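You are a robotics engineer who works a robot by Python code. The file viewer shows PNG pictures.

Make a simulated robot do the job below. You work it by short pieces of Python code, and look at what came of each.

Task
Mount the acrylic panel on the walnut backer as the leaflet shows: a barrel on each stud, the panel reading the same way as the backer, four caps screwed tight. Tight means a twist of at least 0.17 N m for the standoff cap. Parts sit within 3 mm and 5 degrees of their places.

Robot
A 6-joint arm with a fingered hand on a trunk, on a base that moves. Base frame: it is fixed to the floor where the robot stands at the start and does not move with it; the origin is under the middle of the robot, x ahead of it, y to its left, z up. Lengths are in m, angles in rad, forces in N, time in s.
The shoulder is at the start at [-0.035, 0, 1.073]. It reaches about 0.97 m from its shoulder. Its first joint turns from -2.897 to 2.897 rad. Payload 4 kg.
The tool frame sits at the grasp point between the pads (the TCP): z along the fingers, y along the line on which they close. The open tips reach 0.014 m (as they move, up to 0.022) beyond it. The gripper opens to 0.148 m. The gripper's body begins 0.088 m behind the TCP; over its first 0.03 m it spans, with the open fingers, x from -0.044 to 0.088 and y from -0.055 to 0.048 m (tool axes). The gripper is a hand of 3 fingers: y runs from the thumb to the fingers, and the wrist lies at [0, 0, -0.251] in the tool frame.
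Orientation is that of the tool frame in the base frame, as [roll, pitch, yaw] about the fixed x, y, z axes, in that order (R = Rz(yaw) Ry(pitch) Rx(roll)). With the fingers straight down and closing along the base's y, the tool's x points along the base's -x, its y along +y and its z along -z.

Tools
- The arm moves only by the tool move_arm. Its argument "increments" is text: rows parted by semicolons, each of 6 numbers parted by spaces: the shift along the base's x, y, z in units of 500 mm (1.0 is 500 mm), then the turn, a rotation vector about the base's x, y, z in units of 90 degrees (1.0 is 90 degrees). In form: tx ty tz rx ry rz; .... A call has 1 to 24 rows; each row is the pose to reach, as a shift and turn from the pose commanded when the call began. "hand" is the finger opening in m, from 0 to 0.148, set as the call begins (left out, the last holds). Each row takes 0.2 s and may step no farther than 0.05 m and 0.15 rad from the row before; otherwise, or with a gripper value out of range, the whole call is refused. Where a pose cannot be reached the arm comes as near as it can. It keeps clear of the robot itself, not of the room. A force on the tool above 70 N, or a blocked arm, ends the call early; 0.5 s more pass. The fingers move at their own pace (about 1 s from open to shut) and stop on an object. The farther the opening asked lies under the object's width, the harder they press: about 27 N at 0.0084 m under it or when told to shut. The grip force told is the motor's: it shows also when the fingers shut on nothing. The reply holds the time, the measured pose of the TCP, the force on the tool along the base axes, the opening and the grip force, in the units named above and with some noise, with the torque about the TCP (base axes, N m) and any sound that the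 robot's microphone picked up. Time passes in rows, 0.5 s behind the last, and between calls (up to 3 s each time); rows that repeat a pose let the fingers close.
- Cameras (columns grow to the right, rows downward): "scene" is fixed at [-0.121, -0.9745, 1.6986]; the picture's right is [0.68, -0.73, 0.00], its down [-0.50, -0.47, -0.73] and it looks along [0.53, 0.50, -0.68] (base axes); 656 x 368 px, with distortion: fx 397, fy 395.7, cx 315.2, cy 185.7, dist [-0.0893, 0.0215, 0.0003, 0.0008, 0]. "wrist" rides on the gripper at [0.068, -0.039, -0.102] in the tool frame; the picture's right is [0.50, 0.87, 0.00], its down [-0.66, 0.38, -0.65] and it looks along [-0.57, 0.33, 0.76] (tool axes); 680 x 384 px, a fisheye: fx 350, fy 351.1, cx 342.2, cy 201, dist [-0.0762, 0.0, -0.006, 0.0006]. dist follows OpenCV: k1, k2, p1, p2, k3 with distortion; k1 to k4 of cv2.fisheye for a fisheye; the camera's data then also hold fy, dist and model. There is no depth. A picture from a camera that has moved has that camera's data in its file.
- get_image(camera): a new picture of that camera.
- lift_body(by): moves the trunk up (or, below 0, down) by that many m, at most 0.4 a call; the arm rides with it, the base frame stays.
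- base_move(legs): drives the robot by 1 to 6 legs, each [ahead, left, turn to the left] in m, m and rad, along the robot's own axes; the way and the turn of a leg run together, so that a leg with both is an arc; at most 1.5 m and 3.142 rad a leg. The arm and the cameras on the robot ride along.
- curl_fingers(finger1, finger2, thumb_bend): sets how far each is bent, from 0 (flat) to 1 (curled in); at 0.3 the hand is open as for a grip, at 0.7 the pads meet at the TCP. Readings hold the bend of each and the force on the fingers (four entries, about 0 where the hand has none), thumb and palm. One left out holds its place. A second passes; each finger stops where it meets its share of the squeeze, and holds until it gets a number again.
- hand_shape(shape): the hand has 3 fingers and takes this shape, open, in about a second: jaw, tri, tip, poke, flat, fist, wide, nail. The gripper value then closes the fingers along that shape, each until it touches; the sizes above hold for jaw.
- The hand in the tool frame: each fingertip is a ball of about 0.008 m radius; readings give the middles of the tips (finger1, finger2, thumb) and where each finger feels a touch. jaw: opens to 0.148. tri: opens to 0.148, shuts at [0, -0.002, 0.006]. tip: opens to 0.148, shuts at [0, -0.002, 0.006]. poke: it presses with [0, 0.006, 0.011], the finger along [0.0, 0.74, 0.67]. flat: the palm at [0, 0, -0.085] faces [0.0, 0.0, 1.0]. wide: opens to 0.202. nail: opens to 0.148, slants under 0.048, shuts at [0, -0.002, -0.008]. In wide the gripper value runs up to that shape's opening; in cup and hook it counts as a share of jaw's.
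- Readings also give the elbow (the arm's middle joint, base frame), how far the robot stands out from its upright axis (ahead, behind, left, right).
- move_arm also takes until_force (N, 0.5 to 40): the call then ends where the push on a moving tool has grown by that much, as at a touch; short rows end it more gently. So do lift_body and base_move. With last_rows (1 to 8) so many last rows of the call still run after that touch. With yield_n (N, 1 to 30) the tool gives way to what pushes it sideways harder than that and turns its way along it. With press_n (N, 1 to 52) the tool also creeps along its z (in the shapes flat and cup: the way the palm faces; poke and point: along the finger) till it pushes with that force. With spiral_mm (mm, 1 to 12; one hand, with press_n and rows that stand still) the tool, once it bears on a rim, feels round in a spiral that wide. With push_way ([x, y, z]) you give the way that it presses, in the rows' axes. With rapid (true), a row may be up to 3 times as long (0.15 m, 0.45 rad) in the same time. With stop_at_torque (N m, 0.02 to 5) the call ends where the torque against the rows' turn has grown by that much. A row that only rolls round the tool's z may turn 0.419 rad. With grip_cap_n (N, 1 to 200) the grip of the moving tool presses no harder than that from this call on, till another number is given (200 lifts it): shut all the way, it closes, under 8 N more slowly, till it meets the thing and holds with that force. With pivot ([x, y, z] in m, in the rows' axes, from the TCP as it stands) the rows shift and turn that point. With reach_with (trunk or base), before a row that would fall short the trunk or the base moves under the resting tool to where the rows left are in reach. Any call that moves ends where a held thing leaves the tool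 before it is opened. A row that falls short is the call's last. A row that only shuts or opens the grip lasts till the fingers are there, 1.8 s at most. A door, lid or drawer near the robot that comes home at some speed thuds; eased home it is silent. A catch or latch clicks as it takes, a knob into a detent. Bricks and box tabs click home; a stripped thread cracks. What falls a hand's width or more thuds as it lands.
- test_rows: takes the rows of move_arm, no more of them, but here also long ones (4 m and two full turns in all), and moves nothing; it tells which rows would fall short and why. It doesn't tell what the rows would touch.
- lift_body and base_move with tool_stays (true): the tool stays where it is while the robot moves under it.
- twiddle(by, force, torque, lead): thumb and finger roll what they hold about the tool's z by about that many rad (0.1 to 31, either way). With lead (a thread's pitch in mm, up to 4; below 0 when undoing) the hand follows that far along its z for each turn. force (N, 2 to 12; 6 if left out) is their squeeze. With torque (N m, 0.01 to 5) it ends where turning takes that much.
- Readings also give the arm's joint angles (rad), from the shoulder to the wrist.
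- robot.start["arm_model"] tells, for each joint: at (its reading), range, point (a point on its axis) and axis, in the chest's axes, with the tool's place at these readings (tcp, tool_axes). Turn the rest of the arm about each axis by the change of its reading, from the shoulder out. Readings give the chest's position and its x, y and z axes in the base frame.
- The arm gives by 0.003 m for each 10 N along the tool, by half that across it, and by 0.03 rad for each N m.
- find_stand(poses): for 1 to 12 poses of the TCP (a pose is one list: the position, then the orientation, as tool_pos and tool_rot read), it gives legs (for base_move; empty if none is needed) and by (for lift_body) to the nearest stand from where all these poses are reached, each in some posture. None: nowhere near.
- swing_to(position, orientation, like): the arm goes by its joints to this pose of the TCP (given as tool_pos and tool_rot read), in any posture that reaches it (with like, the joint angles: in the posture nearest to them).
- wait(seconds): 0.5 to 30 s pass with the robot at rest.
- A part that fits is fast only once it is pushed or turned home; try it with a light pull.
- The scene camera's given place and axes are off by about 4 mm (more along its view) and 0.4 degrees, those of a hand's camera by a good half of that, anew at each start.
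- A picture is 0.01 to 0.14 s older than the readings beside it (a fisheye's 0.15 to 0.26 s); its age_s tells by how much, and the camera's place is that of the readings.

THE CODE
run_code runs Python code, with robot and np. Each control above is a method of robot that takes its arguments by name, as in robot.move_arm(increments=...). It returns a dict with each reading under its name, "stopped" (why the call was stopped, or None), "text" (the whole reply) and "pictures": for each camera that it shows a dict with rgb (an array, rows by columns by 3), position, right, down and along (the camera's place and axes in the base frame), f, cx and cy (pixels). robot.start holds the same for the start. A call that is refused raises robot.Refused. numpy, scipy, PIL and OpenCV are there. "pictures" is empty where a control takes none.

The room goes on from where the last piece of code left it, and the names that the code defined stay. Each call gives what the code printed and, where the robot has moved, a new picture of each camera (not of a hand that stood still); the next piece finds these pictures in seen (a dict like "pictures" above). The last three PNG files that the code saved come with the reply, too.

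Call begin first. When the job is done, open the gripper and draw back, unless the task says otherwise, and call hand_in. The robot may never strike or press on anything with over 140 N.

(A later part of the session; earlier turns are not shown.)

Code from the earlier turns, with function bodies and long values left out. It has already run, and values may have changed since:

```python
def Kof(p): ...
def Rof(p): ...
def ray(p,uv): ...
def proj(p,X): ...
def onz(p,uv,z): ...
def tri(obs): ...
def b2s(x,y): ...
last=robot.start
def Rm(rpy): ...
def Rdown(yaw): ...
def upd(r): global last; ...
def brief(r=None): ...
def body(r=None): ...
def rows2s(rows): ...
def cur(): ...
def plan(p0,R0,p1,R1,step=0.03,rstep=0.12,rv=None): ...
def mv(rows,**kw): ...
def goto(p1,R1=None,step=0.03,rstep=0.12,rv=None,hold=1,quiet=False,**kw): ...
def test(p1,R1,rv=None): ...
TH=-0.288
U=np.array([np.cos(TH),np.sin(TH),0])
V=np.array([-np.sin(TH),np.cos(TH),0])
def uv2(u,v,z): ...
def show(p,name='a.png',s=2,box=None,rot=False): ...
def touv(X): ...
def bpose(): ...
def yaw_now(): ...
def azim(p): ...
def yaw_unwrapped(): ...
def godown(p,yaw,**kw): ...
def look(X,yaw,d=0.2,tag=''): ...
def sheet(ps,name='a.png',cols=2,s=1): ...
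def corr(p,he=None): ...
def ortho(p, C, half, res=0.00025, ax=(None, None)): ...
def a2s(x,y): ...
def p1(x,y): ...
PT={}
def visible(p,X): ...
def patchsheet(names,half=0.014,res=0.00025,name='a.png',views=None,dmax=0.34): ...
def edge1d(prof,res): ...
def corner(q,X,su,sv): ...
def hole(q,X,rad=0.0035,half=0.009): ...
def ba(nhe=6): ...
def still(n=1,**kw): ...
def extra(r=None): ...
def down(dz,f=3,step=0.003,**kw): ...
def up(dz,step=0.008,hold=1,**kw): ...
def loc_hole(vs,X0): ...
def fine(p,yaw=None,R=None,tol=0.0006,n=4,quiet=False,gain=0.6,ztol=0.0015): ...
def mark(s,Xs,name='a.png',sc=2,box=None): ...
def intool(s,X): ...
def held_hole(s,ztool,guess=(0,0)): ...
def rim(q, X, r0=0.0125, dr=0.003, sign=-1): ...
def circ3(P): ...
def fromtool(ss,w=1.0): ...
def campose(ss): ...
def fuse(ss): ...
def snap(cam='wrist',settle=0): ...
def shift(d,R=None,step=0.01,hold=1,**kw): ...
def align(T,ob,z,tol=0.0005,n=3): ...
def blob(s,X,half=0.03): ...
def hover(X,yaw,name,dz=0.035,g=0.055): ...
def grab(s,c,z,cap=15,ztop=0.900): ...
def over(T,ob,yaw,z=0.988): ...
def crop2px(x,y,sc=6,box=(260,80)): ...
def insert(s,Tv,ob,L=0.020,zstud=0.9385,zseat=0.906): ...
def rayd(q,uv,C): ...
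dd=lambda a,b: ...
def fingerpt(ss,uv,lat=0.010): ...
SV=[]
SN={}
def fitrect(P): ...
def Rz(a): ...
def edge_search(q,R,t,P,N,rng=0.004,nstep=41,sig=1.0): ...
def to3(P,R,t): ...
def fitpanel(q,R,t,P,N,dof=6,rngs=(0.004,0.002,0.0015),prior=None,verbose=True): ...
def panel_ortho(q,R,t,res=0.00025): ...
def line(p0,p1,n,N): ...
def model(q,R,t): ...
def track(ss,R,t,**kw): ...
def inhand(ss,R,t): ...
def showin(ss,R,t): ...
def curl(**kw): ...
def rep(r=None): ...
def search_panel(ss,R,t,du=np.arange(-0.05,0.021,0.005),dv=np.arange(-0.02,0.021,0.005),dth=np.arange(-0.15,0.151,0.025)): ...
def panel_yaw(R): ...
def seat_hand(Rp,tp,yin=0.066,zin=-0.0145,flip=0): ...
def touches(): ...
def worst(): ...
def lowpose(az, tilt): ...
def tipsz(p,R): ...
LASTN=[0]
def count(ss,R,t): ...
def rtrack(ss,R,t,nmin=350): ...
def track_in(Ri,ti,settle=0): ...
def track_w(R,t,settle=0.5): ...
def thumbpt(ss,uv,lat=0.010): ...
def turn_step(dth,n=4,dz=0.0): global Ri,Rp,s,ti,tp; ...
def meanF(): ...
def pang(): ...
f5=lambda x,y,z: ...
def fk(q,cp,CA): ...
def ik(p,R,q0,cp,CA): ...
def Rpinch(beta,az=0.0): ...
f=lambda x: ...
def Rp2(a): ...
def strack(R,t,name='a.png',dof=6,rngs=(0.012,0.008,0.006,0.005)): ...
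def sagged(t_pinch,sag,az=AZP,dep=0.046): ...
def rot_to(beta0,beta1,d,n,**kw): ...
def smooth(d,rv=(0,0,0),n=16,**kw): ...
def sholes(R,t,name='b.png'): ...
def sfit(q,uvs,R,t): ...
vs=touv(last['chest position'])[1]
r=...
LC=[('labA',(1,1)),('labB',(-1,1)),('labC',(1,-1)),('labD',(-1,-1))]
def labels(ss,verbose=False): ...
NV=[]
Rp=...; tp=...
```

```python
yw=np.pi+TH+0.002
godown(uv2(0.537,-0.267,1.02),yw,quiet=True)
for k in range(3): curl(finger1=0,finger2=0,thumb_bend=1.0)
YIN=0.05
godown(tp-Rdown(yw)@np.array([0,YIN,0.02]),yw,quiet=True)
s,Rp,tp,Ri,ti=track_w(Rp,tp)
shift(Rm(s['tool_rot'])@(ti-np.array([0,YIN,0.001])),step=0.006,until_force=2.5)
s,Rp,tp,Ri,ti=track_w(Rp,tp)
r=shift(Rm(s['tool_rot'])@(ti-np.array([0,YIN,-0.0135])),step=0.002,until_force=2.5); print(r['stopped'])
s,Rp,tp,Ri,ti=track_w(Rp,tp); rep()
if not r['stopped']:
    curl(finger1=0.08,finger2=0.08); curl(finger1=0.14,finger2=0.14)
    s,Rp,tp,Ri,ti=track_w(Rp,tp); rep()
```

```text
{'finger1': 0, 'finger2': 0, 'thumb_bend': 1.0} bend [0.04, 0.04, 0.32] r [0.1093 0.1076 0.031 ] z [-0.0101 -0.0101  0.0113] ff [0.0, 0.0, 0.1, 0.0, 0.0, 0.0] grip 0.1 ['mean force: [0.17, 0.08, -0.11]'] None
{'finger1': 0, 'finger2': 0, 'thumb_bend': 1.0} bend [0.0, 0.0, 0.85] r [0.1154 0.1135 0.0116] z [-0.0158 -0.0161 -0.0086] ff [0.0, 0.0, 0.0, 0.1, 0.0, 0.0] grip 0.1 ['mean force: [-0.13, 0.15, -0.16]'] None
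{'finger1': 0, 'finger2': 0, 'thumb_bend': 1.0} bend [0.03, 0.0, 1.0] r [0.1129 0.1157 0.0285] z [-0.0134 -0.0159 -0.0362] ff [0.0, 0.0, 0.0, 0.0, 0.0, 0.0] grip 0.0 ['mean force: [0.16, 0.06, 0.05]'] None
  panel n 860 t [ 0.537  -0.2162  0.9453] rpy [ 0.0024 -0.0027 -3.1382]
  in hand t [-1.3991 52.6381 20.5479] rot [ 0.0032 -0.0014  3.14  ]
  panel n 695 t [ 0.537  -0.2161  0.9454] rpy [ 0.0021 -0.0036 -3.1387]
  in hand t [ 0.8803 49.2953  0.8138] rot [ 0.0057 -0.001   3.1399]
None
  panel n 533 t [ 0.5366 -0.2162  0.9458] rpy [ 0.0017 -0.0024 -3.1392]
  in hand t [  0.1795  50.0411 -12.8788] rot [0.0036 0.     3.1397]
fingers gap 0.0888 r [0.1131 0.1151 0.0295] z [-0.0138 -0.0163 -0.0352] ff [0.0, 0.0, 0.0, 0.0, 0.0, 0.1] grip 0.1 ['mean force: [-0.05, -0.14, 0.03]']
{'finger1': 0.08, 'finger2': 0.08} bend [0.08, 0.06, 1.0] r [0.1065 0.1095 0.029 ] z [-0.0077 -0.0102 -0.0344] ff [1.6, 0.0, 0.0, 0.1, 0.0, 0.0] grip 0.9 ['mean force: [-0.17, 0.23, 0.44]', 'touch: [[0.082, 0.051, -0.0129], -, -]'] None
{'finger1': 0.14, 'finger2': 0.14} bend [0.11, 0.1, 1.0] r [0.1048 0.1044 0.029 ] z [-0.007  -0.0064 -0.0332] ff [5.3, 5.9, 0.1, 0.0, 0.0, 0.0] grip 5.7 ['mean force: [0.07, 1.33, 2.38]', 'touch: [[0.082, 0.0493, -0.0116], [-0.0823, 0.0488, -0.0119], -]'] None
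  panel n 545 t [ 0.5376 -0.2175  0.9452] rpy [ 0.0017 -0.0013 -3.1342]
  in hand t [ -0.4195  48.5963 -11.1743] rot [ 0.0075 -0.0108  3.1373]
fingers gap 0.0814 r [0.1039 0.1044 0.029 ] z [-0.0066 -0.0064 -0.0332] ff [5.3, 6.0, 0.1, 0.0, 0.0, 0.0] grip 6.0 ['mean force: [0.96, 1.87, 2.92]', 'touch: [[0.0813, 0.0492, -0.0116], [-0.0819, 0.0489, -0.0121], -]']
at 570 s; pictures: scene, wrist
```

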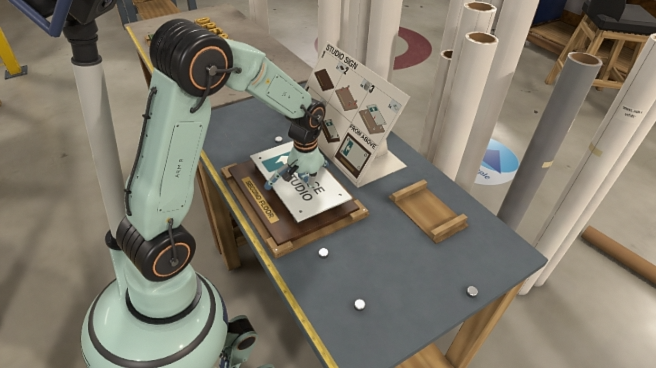

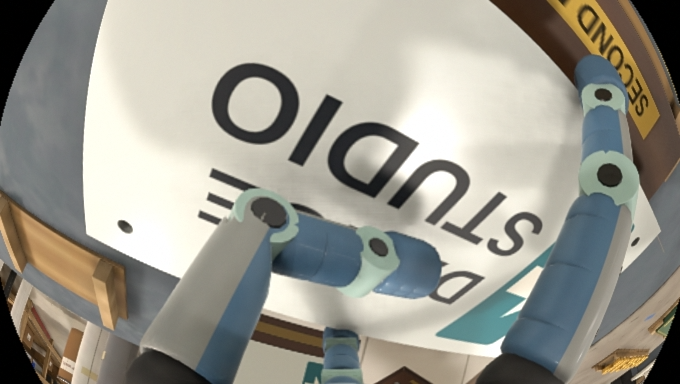

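```python
CR=uv2(0.5339,-0.2160,0.945); 
turn_step(-3.1318-pang(),3)
if abs(touv(tp)[0]-0.5339)>0.0007 or abs(pang()+3.1318)>0.004: turn_step(0.7*(-3.1318-pang()),2)
CR=uv2(0.5339,-0.2125,0.945); turn_step(0,3)
```

```text
fingers gap 0.0809 r [0.1026 0.1053 0.029 ] z [-0.0078 -0.007  -0.0332] ff [4.4, 6.8, 0.0, 0.0, 0.0, 0.1] grip 5.6 ['mean force: [2.51, -1.37, 4.12]', 'touch: [[0.081, 0.0495, -0.0121], [-0.0827, 0.0484, -0.0116], -]']
  T [0.19, -0.12, -0.07] None
  panel n 574 t [ 0.5366 -0.2174  0.9455] rpy [ 0.0021 -0.002  -3.1382]
  in hand t [ -1.2461  47.515  -11.3648] rot [ 0.0085 -0.0142  3.1374]
fingers gap 0.0808 r [0.1026 0.1042 0.029 ] z [-0.0078 -0.0073 -0.0332] ff [4.5, 6.2, 0.0, 0.0, 0.1, 0.0] grip 5.6 ['mean force: [1.1, -1.43, 3.47]', 'touch: [[0.0808, 0.0491, -0.0118], [-0.0829, 0.0485, -0.0113], -]']
  T [0.17, -0.11, -0.1] None
  panel n 568 t [ 0.5328 -0.2165  0.9457] rpy [ 0.0035 -0.0032 -3.1321]
  in hand t [ -1.1633  47.2181 -10.9977] rot [ 0.0069 -0.0111  3.1389]
fingers gap 0.081 r [0.1027 0.1037 0.029 ] z [-0.0073 -0.0056 -0.0332] ff [5.0, 5.8, 0.1, 0.0, 0.1, 0.1] grip 5.4 ['mean force: [-0.33, -1.99, 3.66]', 'touch: [[0.0823, 0.0486, -0.0128], [-0.0824, 0.0479, -0.011], -]']
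  T [0.15, -0.16, -0.02] None
  panel n 570 t [ 0.5332 -0.2153  0.9445] rpy [ 0.0038 -0.0022 -3.133 ]
  in hand t [ -0.7327  46.1983 -10.9087] rot [ 0.0075 -0.014   3.1395]
at 573 s; pictures: scene, wrist
```

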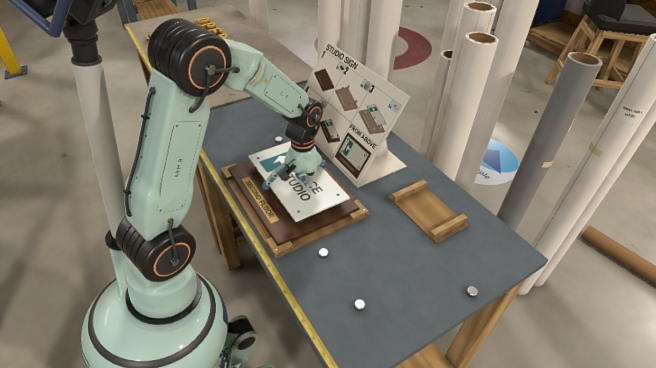

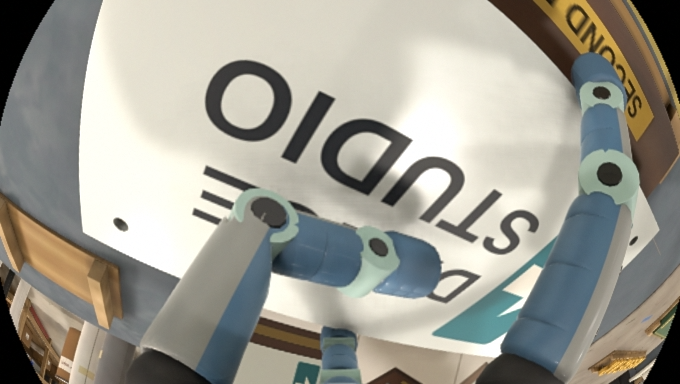

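```python
for k in range(5):
    v_=min(touv(tp)[1]+0.003,-0.2095); CR=uv2(0.5339,v_,0.945)
    turn_step(0,3,0.0008 if meanF()[2]>2.5 and ti[2]<-0.009 else 0)
    if tp[2]<0.9425 or abs(touv(tp)[1]+0.2097)<0.0007 or LASTN[0]<300: break
show(snap('scene'),'b.png',6,(200,110,400,250))
```

```text
fingers gap 0.0813 r [0.1027 0.1037 0.029 ] z [-0.0073 -0.0056 -0.0332] ff [5.3, 5.5, 0.0, 0.0, 0.1, 0.1] grip 5.5 ['mean force: [-0.51, -1.92, 2.53]', 'touch: [[0.0824, 0.0487, -0.0111], [-0.0831, 0.0486, -0.0108], -]']
  T [0.11, -0.17, -0.01] None
  panel n 566 t [ 0.5319 -0.2119  0.945 ] rpy [ 0.0032 -0.0036 -3.1346]
  in hand t [ -0.4025  45.9088 -10.6173] rot [ 0.0089 -0.0115  3.1407]
fingers gap 0.0775 r [0.0991 0.097  0.0278] z [-0.0042 -0.0019 -0.0327] ff [1.4, 1.7, 0.0, 0.0, 0.1, 0.1] grip 1.5 ['mean force: [0.06, -0.71, 2.51]', 'touch: [[0.0836, 0.0485, 0.002], [-0.0801, 0.0479, 0.0019], -]']
  T [0.15, 0.0, -0.06] None
(17.090959548950195, np.float64(-0.008), np.float64(0.008), np.float64(0.04999999999999993))
  panel n 108 t [ 0.5265 -0.201   0.9472] rpy [-0.0062  0.0665 -3.0891]
  in hand t [  9.3975  53.5996 -11.74  ] rot [-0.1037  0.0072  3.0944]
at 575 s; pictures: scene, wrist, b.png
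```

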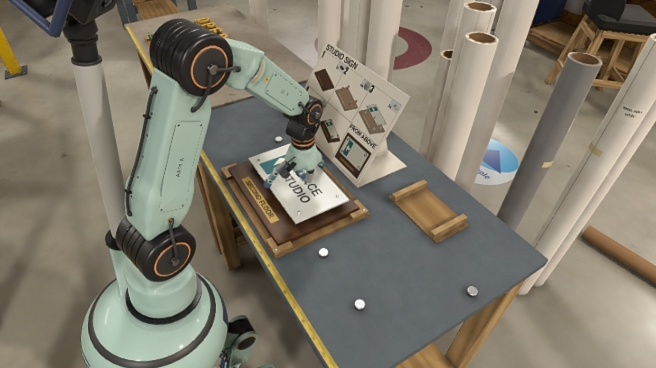

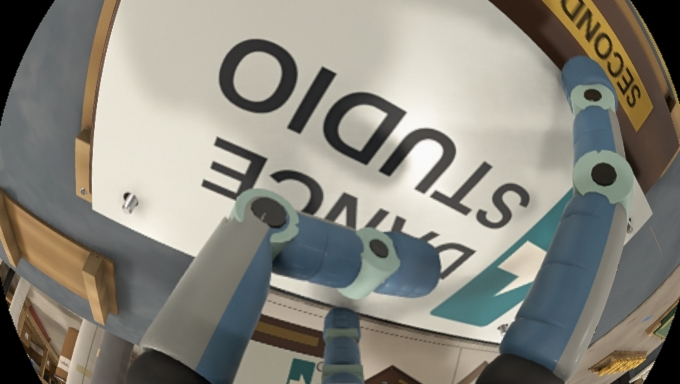

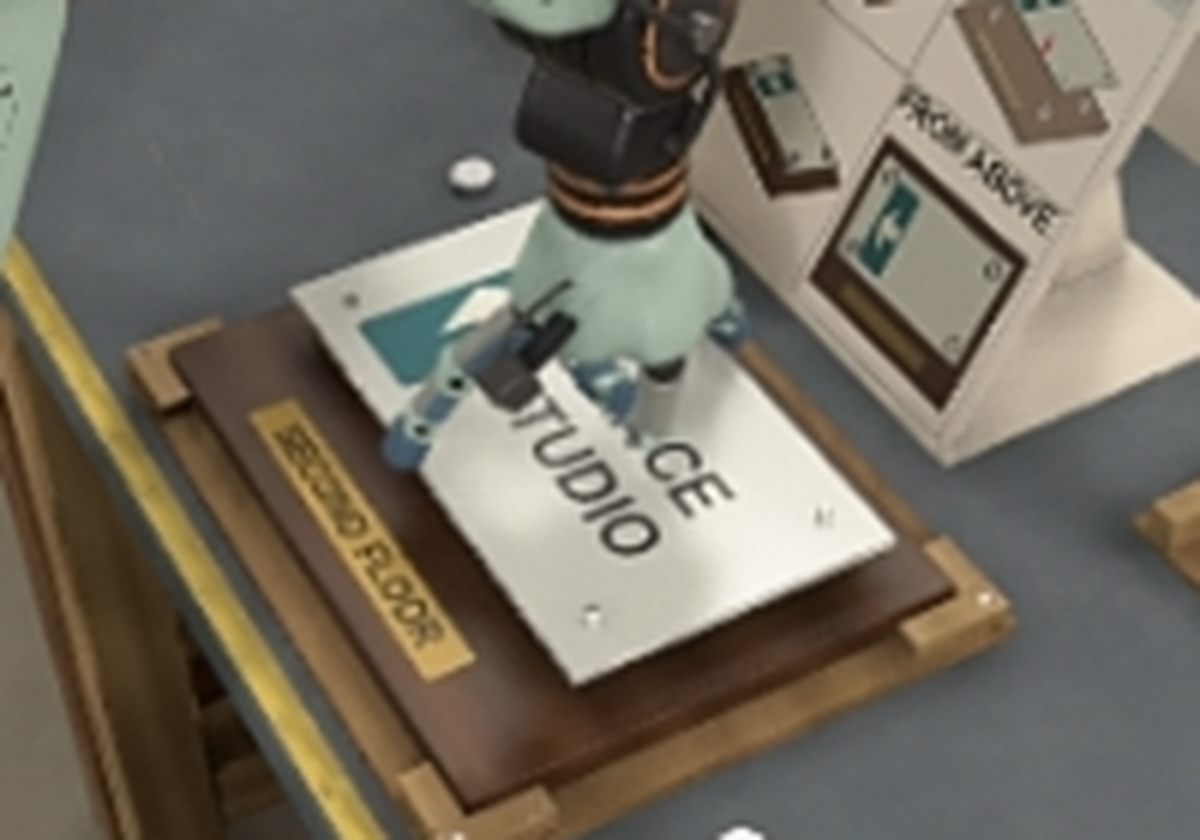

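```python
curl(finger1=0,finger2=0); up(0.08,step=0.01)
upd(robot.hand_shape(shape='tip')); still(1,hand=0.148)
Rp=Rp2(0.0095);tp=uv2(0.5339,-0.210,0.932)
NV=[]
for (u,v,z,y) in [(0.46,-0.21,1.04,2.33),(0.52,-0.12,1.0,3.7),(0.52,-0.30,1.0,0.9)]:
    godown(uv2(u,v,z),y,quiet=True); s,Rp,tp,Ri,ti=track_w(Rp,tp,0.6); NV.append((s,Rp,tp))
sheet([n[0] for n in NV])
```

```text
{'finger1': 0, 'finger2': 0} bend [0.0, 0.04, 1.0] r [0.1132 0.1101 0.0285] z [-0.0138 -0.0104 -0.0347] ff [0.1, 0.1, 0.0, 0.0, 0.1, 0.0] grip 0.1 ['mean force: [-0.29, -0.16, 0.49]'] None
  panel n 927 t [ 0.5338 -0.2103  0.9316] rpy [ 0.0033 -0.0029 -3.1329]
  in hand t [-63.549   36.4413 107.7978] rot [ 0.0089 -0.0094  2.61  ]
  panel n 351 t [ 0.5341 -0.21    0.932 ] rpy [ 0.0045 -0.0044 -3.1291]
  in hand t [ 57.7765 -68.5203  68.0257] rot [-0.0094  0.0036 -2.3072]
  panel n 419 t [ 0.5342 -0.2105  0.9318] rpy [-0.0016 -0.0102 -3.1361]
  in hand t [ 88.3824 -17.5674  68.6859] rot [-0.0003 -0.0046  1.1853]
at 591 s; pictures: scene, wrist, a.png
```

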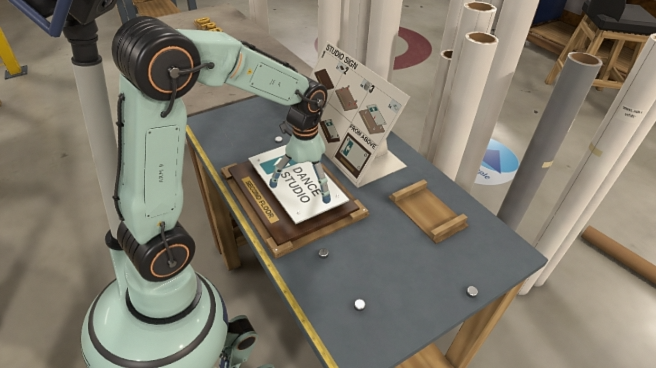

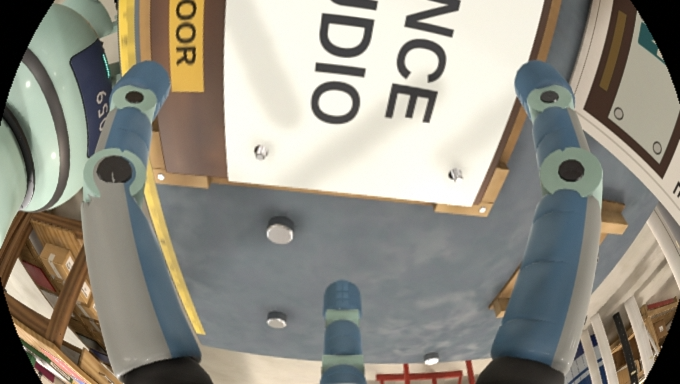

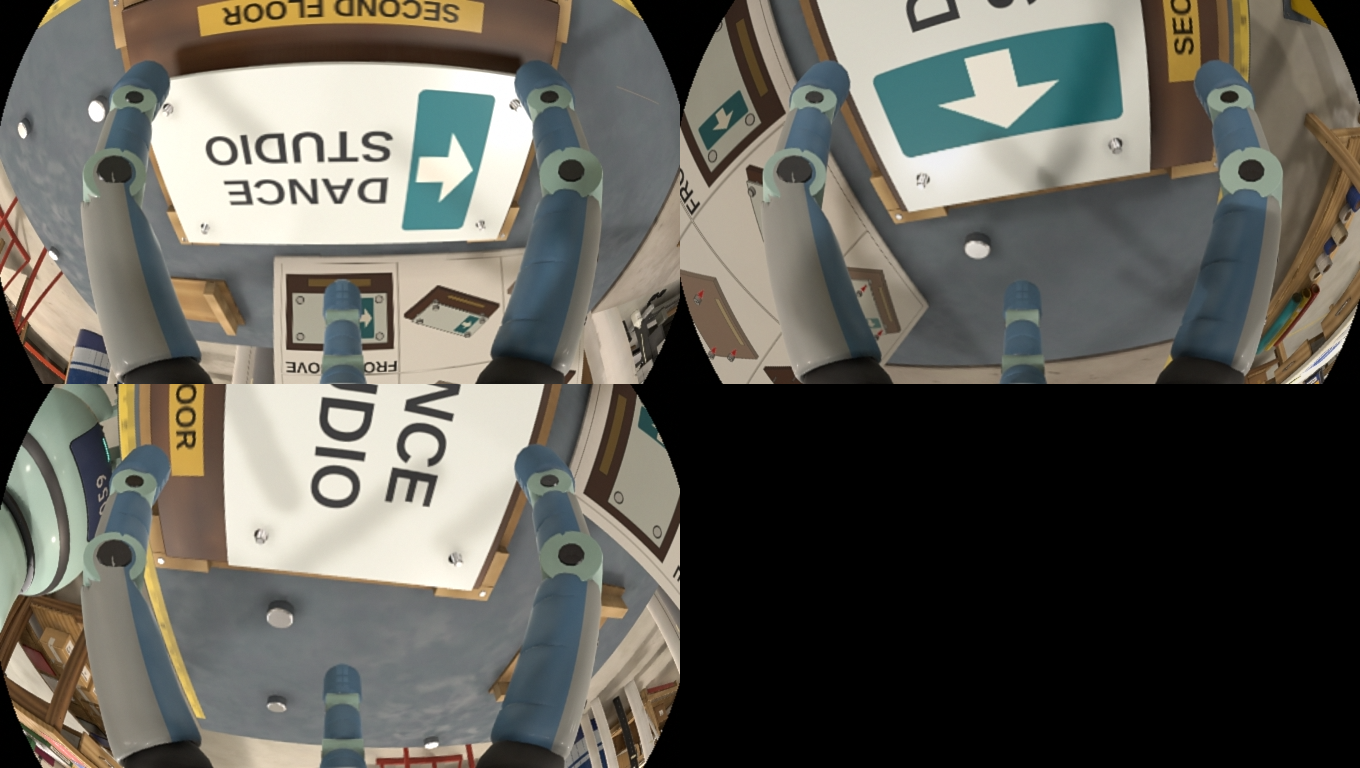

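```python
Xc=np.r_[PT['cap'][:2],0.891]
still(1,hand=0.06)
godown(np.r_[Xc[:2],1.0],1.0,quiet=True)
CV=[]
for y,z in [(1.0,0.94),(2.6,0.94),(2.6,0.92)]:
    godown(np.r_[Xc[:2],z],y,quiet=True); CV.append(snap(settle=0.6))
sheet([c_['rgb'][90:210,280:410] for c_ in CV],'a.png',cols=3,s=4)
for z in (0.890,0.892,0.894):
    print(z,[ (touv(rim(corr(c_),blob(c_,np.r_[Xc[:2],z])[0],r0=0.012)[0]).round(4),round(rim(corr(c_),blob(c_,np.r_[Xc[:2],z])[0],r0=0.012)[1],4)) for c_ in CV])
```

```text
0.89 [(array([ 0.4829, -0.4497,  0.89  ]), np.float64(0.0121)), (array([ 0.483 , -0.4492,  0.89  ]), np.float64(0.0122)), (array([ 0.4833, -0.4493,  0.89  ]), np.float64(0.0121))]
0.892 [(array([ 0.4827, -0.4487,  0.892 ]), np.float64(0.012)), (array([ 0.482 , -0.4495,  0.892 ]), np.float64(0.012)), (array([ 0.4822, -0.4496,  0.892 ]), np.float64(0.0119))]
0.894 [(array([ 0.4824, -0.4477,  0.894 ]), np.float64(0.0118)), (array([ 0.481 , -0.4498,  0.894 ]), np.float64(0.0118)), (array([ 0.481, -0.45 ,  0.894]), np.float64(0.0117))]
at 602 s; pictures: scene, wrist, a.png
```

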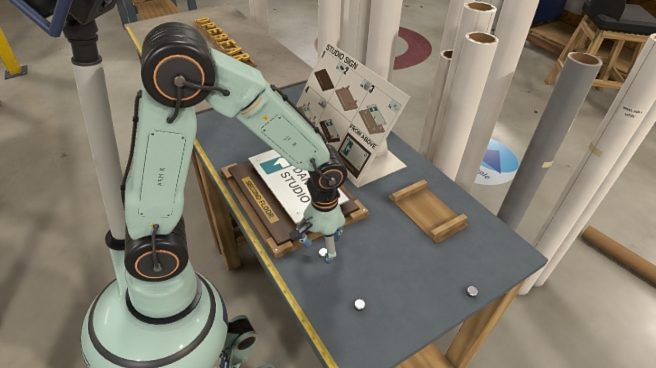

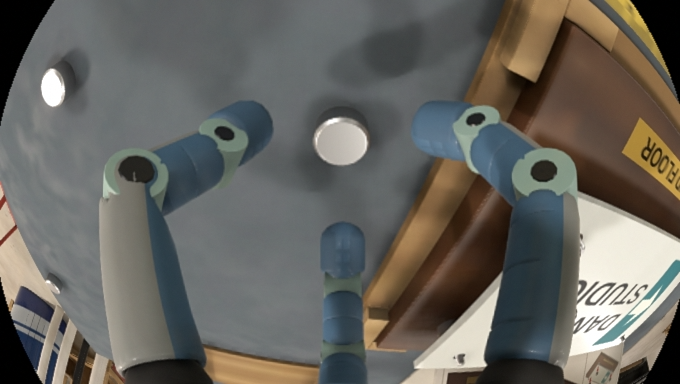

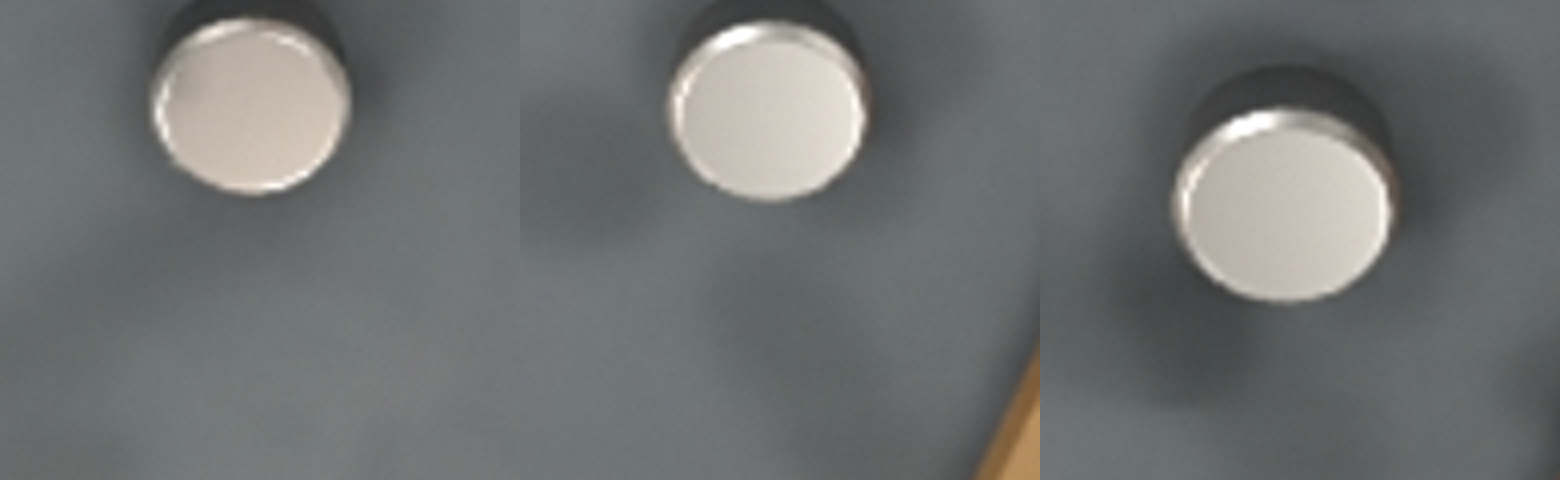

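```python
q=corr(CV[2]); hd=np.r_[q['along'][:2],0]; hd/=np.linalg.norm(hd)
pb=onz(q,crop2px(1290-1040,65,4,(280,90)),0.880); C0=pb+0.0125*hd; print('centre from foot',touv(C0))
for nm,y,rr in [('chamfer low',108,-0.0125),('top near',127,-0.011),('top far',302,0.011)]:
    d=ray(q,crop2px(1287-1040,y,4,(280,90))); t_=((C0+rr*hd-q['position'])@hd)/(d@hd); print(nm,(q['position']+t_*d)[2])
s=CV[2]; c=uv2(0.4829,-0.4494,0.891)
still(1,hand=0.042)
shift(np.r_[c[:2]-s['tool_pos'][:2],0.902-s['tool_pos'][2]],step=0.006,until_force=4)
r=down(0.012,f=2.5,step=0.001); r=still(3); brief(); rep(); s=snap(); print(touv(s['tool_pos'])); show(s,'a.png',5,(260,80,430,240))
```

```text
centre from foot [ 0.483  -0.4488  0.88  ]
chamfer low 0.8906370185497047
top near 0.8920785511832003
top far 0.8923563202996648
t 607.8 pos [0.3358, -0.5691, 0.8962] rot [-3.137, 0.0, 2.601] F [0.6, -0.4, -0.4] T [0.03, -0.01, 0.03] gap 0.0426 grip 0.2 stop None
tip gap 0.0426 r [0.0291 0.0282 0.0284] z [0.0066 0.005  0.0054] ff [0.0, 0.0, 0.1, 0.0, 0.0, 0.0] grip 0.2 ['mean force: [-0.16, 0.11, -0.04]']
[ 0.4837 -0.4496  0.8958]
at 608 s; pictures: scene, wrist, a.png
```

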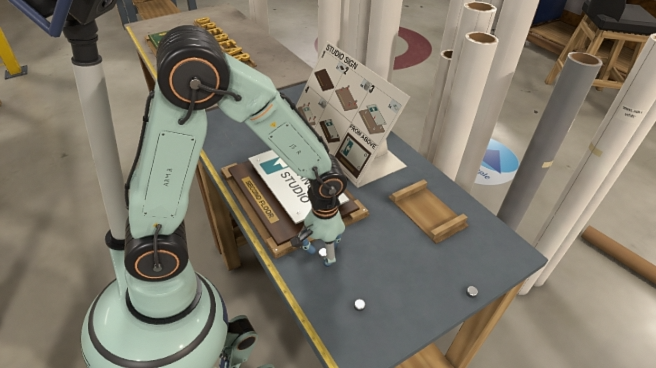

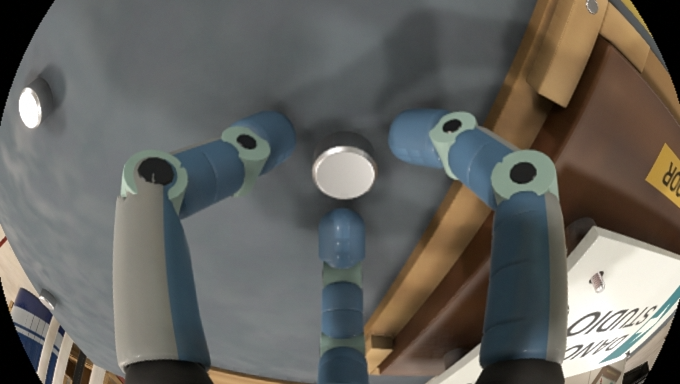

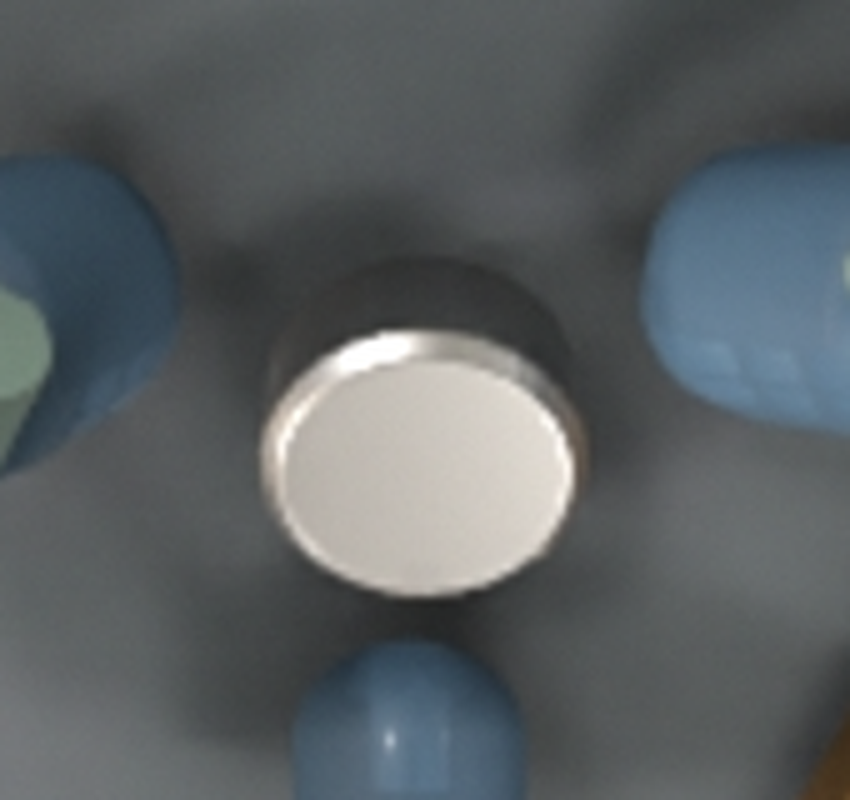

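```python
r=shift([0,0,-0.0013],hold=2); rep()
still(2,hand=0.030,grip_cap_n=15); rep(); r=still(4,hand=0.0); rep(); print(circ3(r['fingertips']))
s1=snap(); zt=s1['tool_pos'][2]-0.892; print('top in tool z',zt)
up(0.02,step=0.004); r=up(0.06,step=0.012); s2=snap(settle=0.5); rep()
def held_cap(s,zt,guess=(0,0)):
    Rt=Rm(s['tool_rot']); X=s['tool_pos']+Rt@np.array([guess[0],guess[1],zt+0.001])
    for it in range(2): X,rad,e=rim(corr(s),X,r0=0.012,dr=0.0025)
    return intool(s,X),rad,e
print(held_cap(s1,zt),held_cap(s2,zt))
sheet([x['rgb'][100:230,270:420] for x in (s1,s2)],'a.png',s=4.5)
```

```text
tip gap 0.0422 r [0.0291 0.0294 0.0284] z [0.0066 0.0057 0.0054] ff [0.1, 2.5, 0.1, 0.1, 0.0, 0.1] grip 0.1 ['mean force: [0.6, -0.58, 2.84]', 'touch: [-, [-0.023, 0.0163, 0.0152], -]']
tip gap 0.0304 r [0.0246 0.0228 0.0242] z [0.0067 0.0059 0.0069] ff [1.9, 1.4, 0.0, 0.1, 0.1, 0.1] grip 0.0 ['mean force: [0.55, -0.26, 1.44]', 'touch: [[0.0179, 0.0144, 0.0151], [-0.0175, 0.0115, 0.0147], -]']
tip gap 0.0206 r [0.0172 0.0184 0.0171] z [0.006  0.0053 0.0048] ff [14.4, 12.7, 0.0, 0.1, 13.2, 0.1] grip 14.6 ['mean force: [-0.17, 0.04, 2.12]', 'touch: [[0.0104, 0.0062, 0.0062], [-0.0098, 0.0071, 0.0061], [-0.0008, -0.0119, 0.005]]']
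(array([-0.0007,  0.0004]), np.float64(0.01753992529190232))
top in tool z 0.002051860646300141
tip gap 0.02 r [0.0183 0.0168 0.0162] z [0.0052 0.0044 0.0051] ff [13.7, 12.9, 0.1, 0.1, 12.0, 0.1] grip 15.1 ['mean force: [0.0, -0.12, -0.3]', 'touch: [[0.0123, 0.0058, 0.0048], [-0.0106, 0.0075, 0.0051], [-0.0002, -0.0124, 0.0038]]']
(array([-0.0004,  0.001 ,  0.003 ]), np.float64(0.011405649846115853), array([11.4576, -0.0589, -0.0384,  0.0781,  0.0704])) (array([-0.0007,  0.0014,  0.003 ]), np.float64(0.011470896074565171), array([11.4237,  0.0832,  0.1162,  0.0867, -0.1598]))
at 615 s; pictures: scene, wrist, a.png
```

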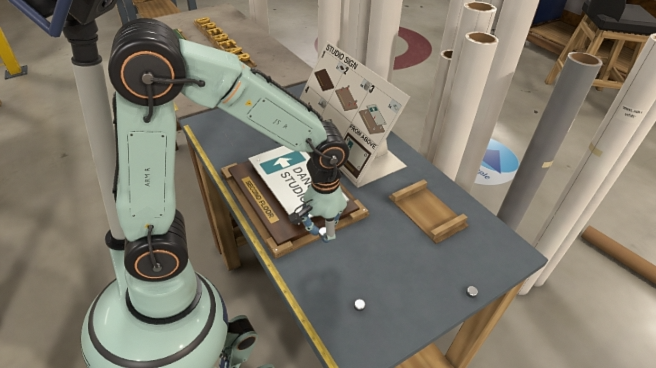

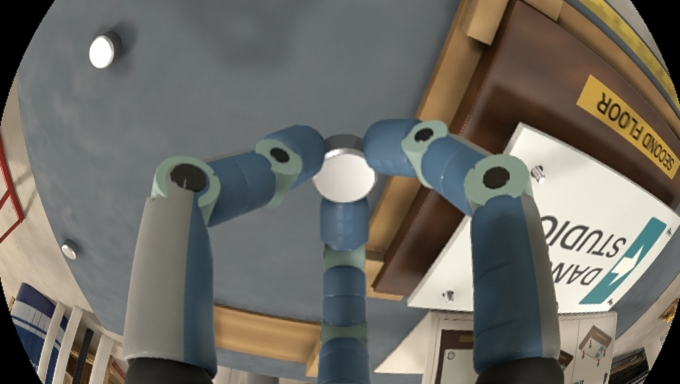

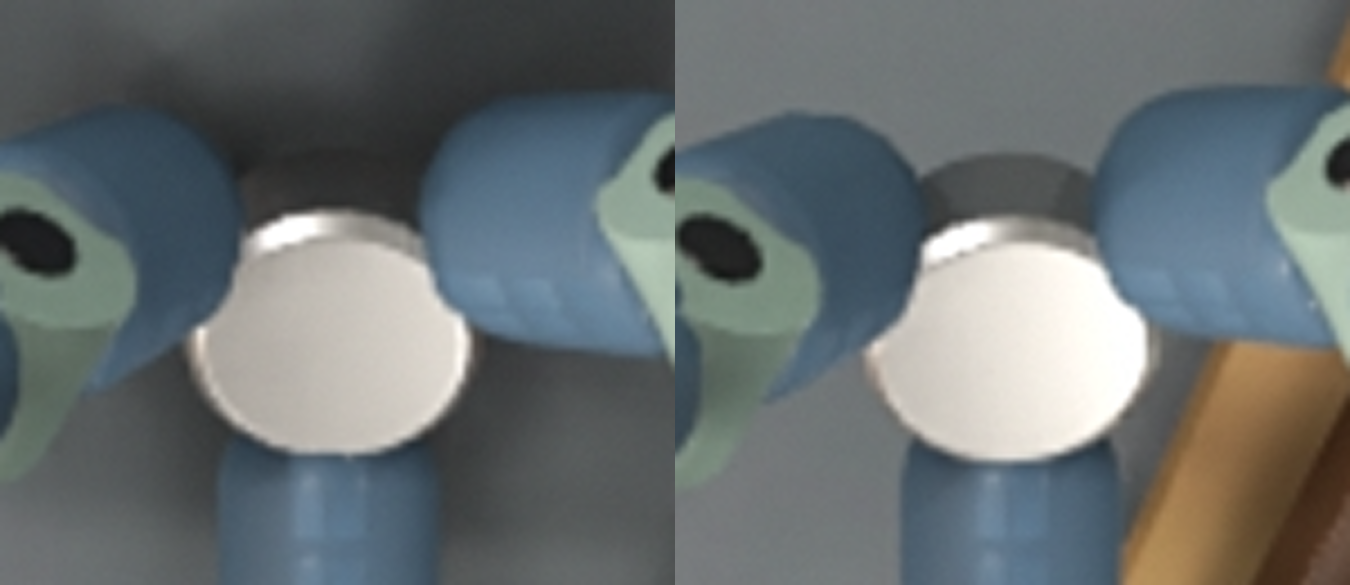

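```python
obc=np.r_[held_cap(s2,zt)[0][:2],zt+0.0005]
def wound(T,q7=-2.6): return np.pi/2+azim(T)-q7
T=np.r_[SN['studFR'][:2],0.9388]
s=over(T,obc,wound(T),z=0.985); print(last['joint angles'],s['tool_rot']); print(held_cap(s,zt))
```

```text
[-0.136, -0.091, 0.0, 2.238, -0.033, 0.827, -2.555] [-3.1411 -0.0024 -2.2875]
(array([-0.0004,  0.0019,  0.003 ]), np.float64(0.012371557788917726), array([12.0087,  0.6583, -0.1494, -0.4786,  0.2531]))
at 618 s; pictures: scene, wrist, a.png
```

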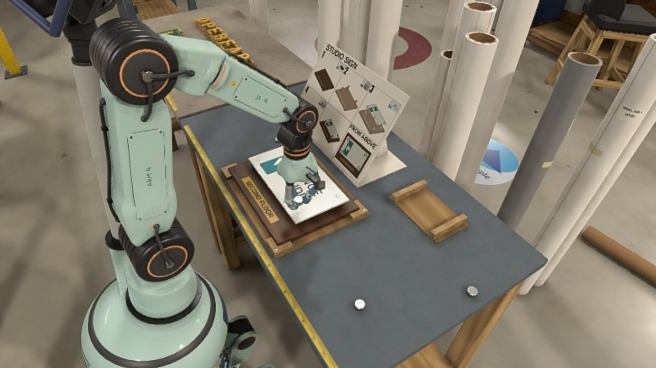

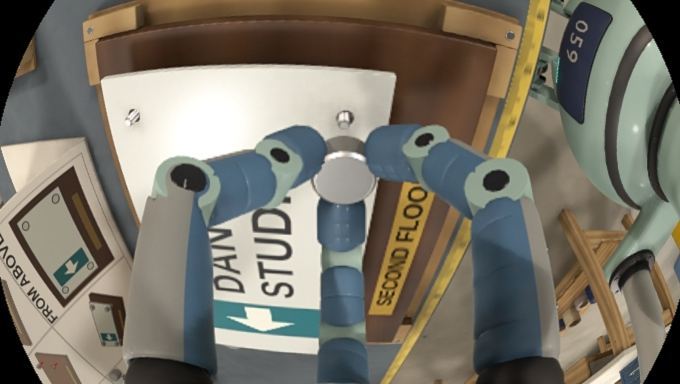

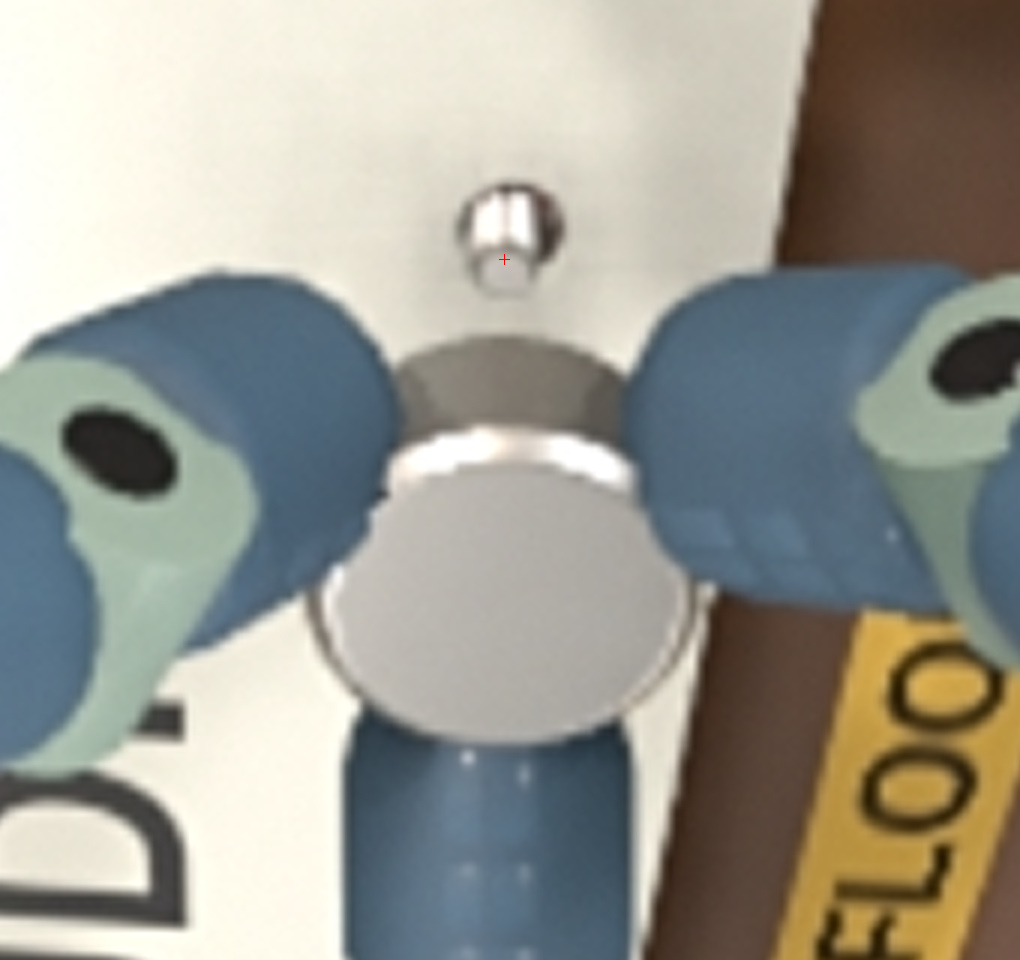

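```python
def intool_z(s,uv,z):
    q=corr(s);Rt=Rm(s['tool_rot']); o=intool(s,q['position']); d=Rt.T@ray(q,uv); return o+(z-o[2])/d[2]*d
def cap_from_marks(s,near,far,foot,zt):
    a=intool_z(s,crop2px(*near),zt);b=intool_z(s,crop2px(*far),zt); c=(a+b)/2; hd=(b-a)/np.linalg.norm(b-a)
    f=intool_z(s,crop2px(*foot),zt+0.012)+0.0125*hd
    print('top centre',c*1000,'dia',np.linalg.norm(b-a)*1000,'foot centre',f*1000); return np.r_[(c[:2]+f[:2])/2,zt]
obc=cap_from_marks(s,(507,464),(507,745),(505,336),0.0022)
Tv=onz(corr(s),crop2px(505,271),0.9388); print(touv(Tv),touv(T))
def cap_down(s,Tv,obc):
    Rt=Rm(s['tool_rot']); Pw=s['tool_pos']+Rt@(obc+np.array([0,0,0.012]))
    d=np.r_[Tv[:2]-Pw[:2],0.9388+0.004-Pw[2]]; print('shift',d*1000); shift(d,step=0.008)
    r=down(0.013,f=2.5,step=0.001); r=still(3); rep()
    s=snap(); print('cap bottom',touv(s['tool_pos']+Rm(s['tool_rot'])@(obc+np.array([0,0,0.012]))),r['wrist_torque']); return s
s=cap_down(s,Tv,obc); show(s,'a.png',6,(260,80,430,240))
```

```text
top centre [-1.2473  1.7943  2.2   ] dia 22.22665328058889 foot centre [-0.8958  1.53   14.2   ]
[ 0.4749 -0.3347  0.9388] [ 0.4751 -0.3359  0.9388]
shift [ -0.1373   0.1616 -28.4926]
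tip gap 0.0196 r [0.0172 0.0182 0.0142] z [0.0055 0.0054 0.0055] ff [14.6, 14.0, 0.0, 0.0, 11.6, 0.1] grip 14.9 ['mean force: [-0.09, 0.14, -2.28]', 'touch: [[0.0116, 0.0068, 0.0039], [-0.0103, 0.0072, 0.0047], [0.0003, -0.0112, 0.0034]]']
cap bottom [ 0.475  -0.3337  0.9356] [0.01, 0.01, 0.02]
at 623 s; pictures: scene, wrist, a.png
```

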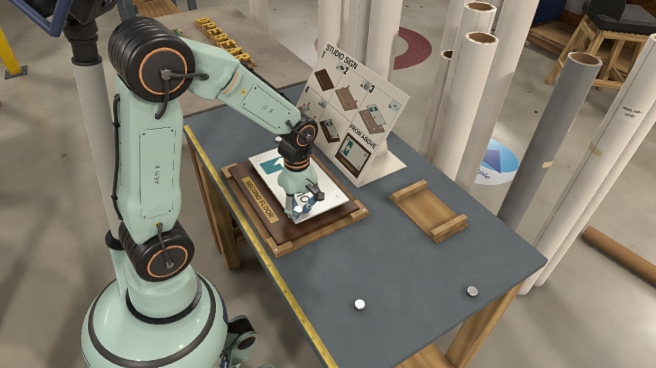

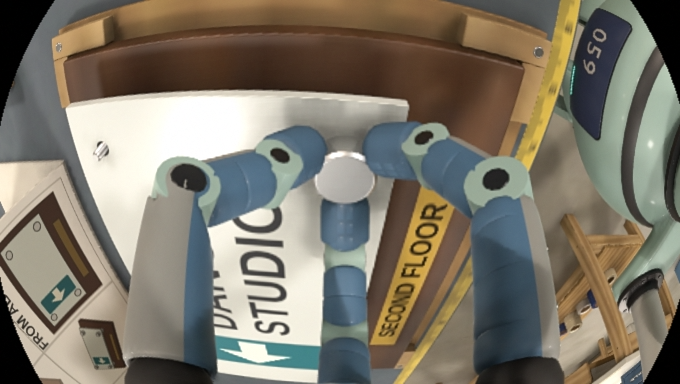

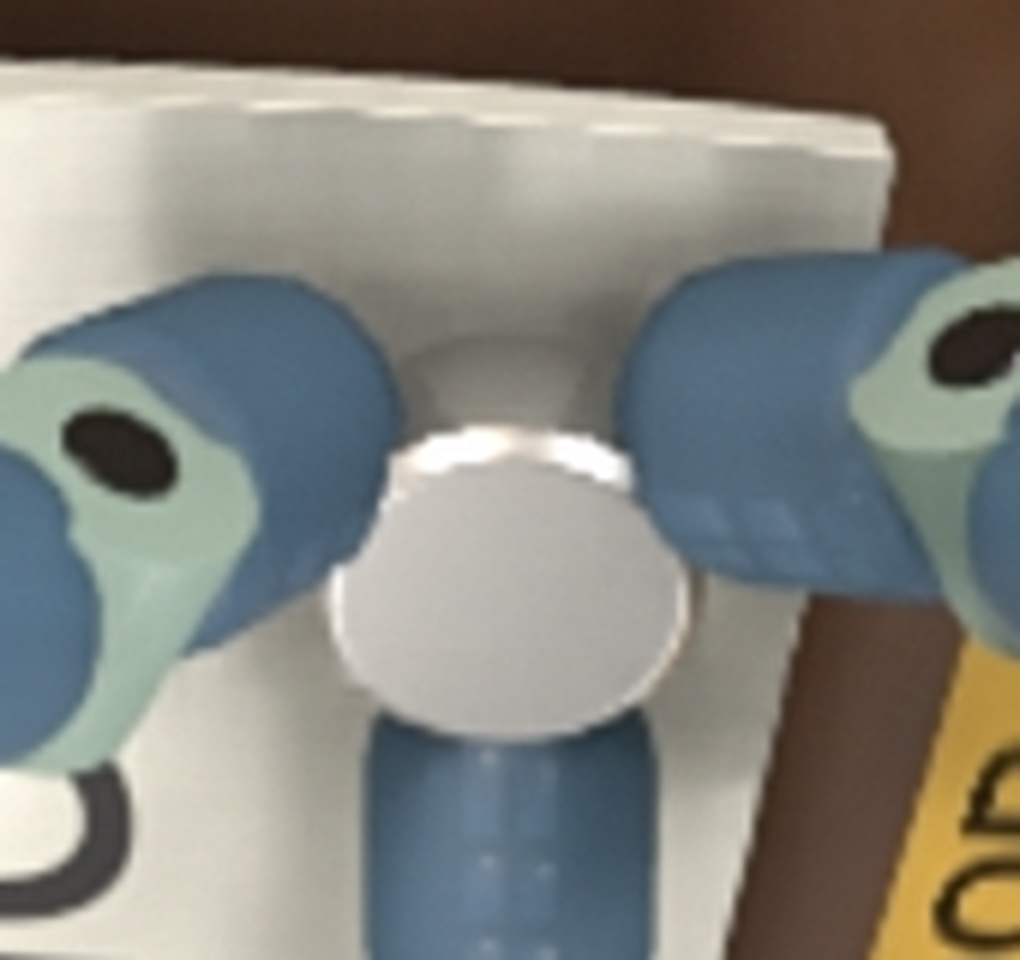

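```python
def screw(ang,obc,tq=0.15,step=0.12,press=2.0,hold=2):
    n=int(np.ceil(abs(ang)/step)); rows=[np.r_[0,0,0,0,0,-ang*(i+1)/n] for i in range(n)]
    pv=cur()[1]@np.array([obc[0],obc[1],0.008]); y0=yaw_unwrapped()
    kw=dict(press_n=press) if press else {}
    r=mv(rows+[rows[-1]]*min(hold,24-n),stop_at_torque=tq,pivot=[float(x) for x in pv],**kw)
    print('turned %.2f'%(y0-yaw_unwrapped()),'z',r['tool_pos'][2],'q7',r['joint angles'][6],'F',meanF(),'T',r['wrist_torque'],'ff',r['finger forces'],r['stopped'],[e for e in extra() if e.split(':')[0] not in('mean force','touch') and not e.startswith(('joints','stopped'))]); return r
for k in range(3):
    r=screw(1.6,obc)
    if r['stopped']: break
s=snap(); print('cap bottom',touv(s['tool_pos']+Rm(s['tool_rot'])@(obc+np.array([0,0,0.012])))); rep(); show(s,'a.png',6,(260,80,430,240))
```

```text
turned 1.60 z 0.9489 q7 -0.953 F [ 2.5  -1.6   1.35] T [0.0, 0.02, 0.04] ff [13.8, 15.9, 0.0, 0.0, 11.8, 0.0] None []
turned 1.61 z 0.9472 q7 0.668 F [ 0.41 -3.89  1.89] T [-0.03, 0.01, 0.01] ff [14.6, 15.7, 0.1, 0.0, 10.6, 0.0] None []
turned 1.60 z 0.9475 q7 2.265 F [-1.27 -2.12  1.6 ] T [-0.01, 0.01, 0.01] ff [15.6, 14.8, 0.0, 0.0, 11.7, 0.0] None []
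cap bottom [ 0.4745 -0.3347  0.9332]
tip gap 0.0189 r [0.0164 0.0183 0.0142] z [0.0054 0.0041 0.0055] ff [15.6, 14.8, 0.0, 0.0, 11.7, 0.0] grip 15.0 ['mean force: [-1.27, -2.12, 1.6]', 'touch: [[0.0095, 0.0069, 0.0044], [-0.0111, 0.0081, 0.0048], [0.0, -0.0108, 0.005]]']
at 633 s; pictures: scene, wrist, a.png
```

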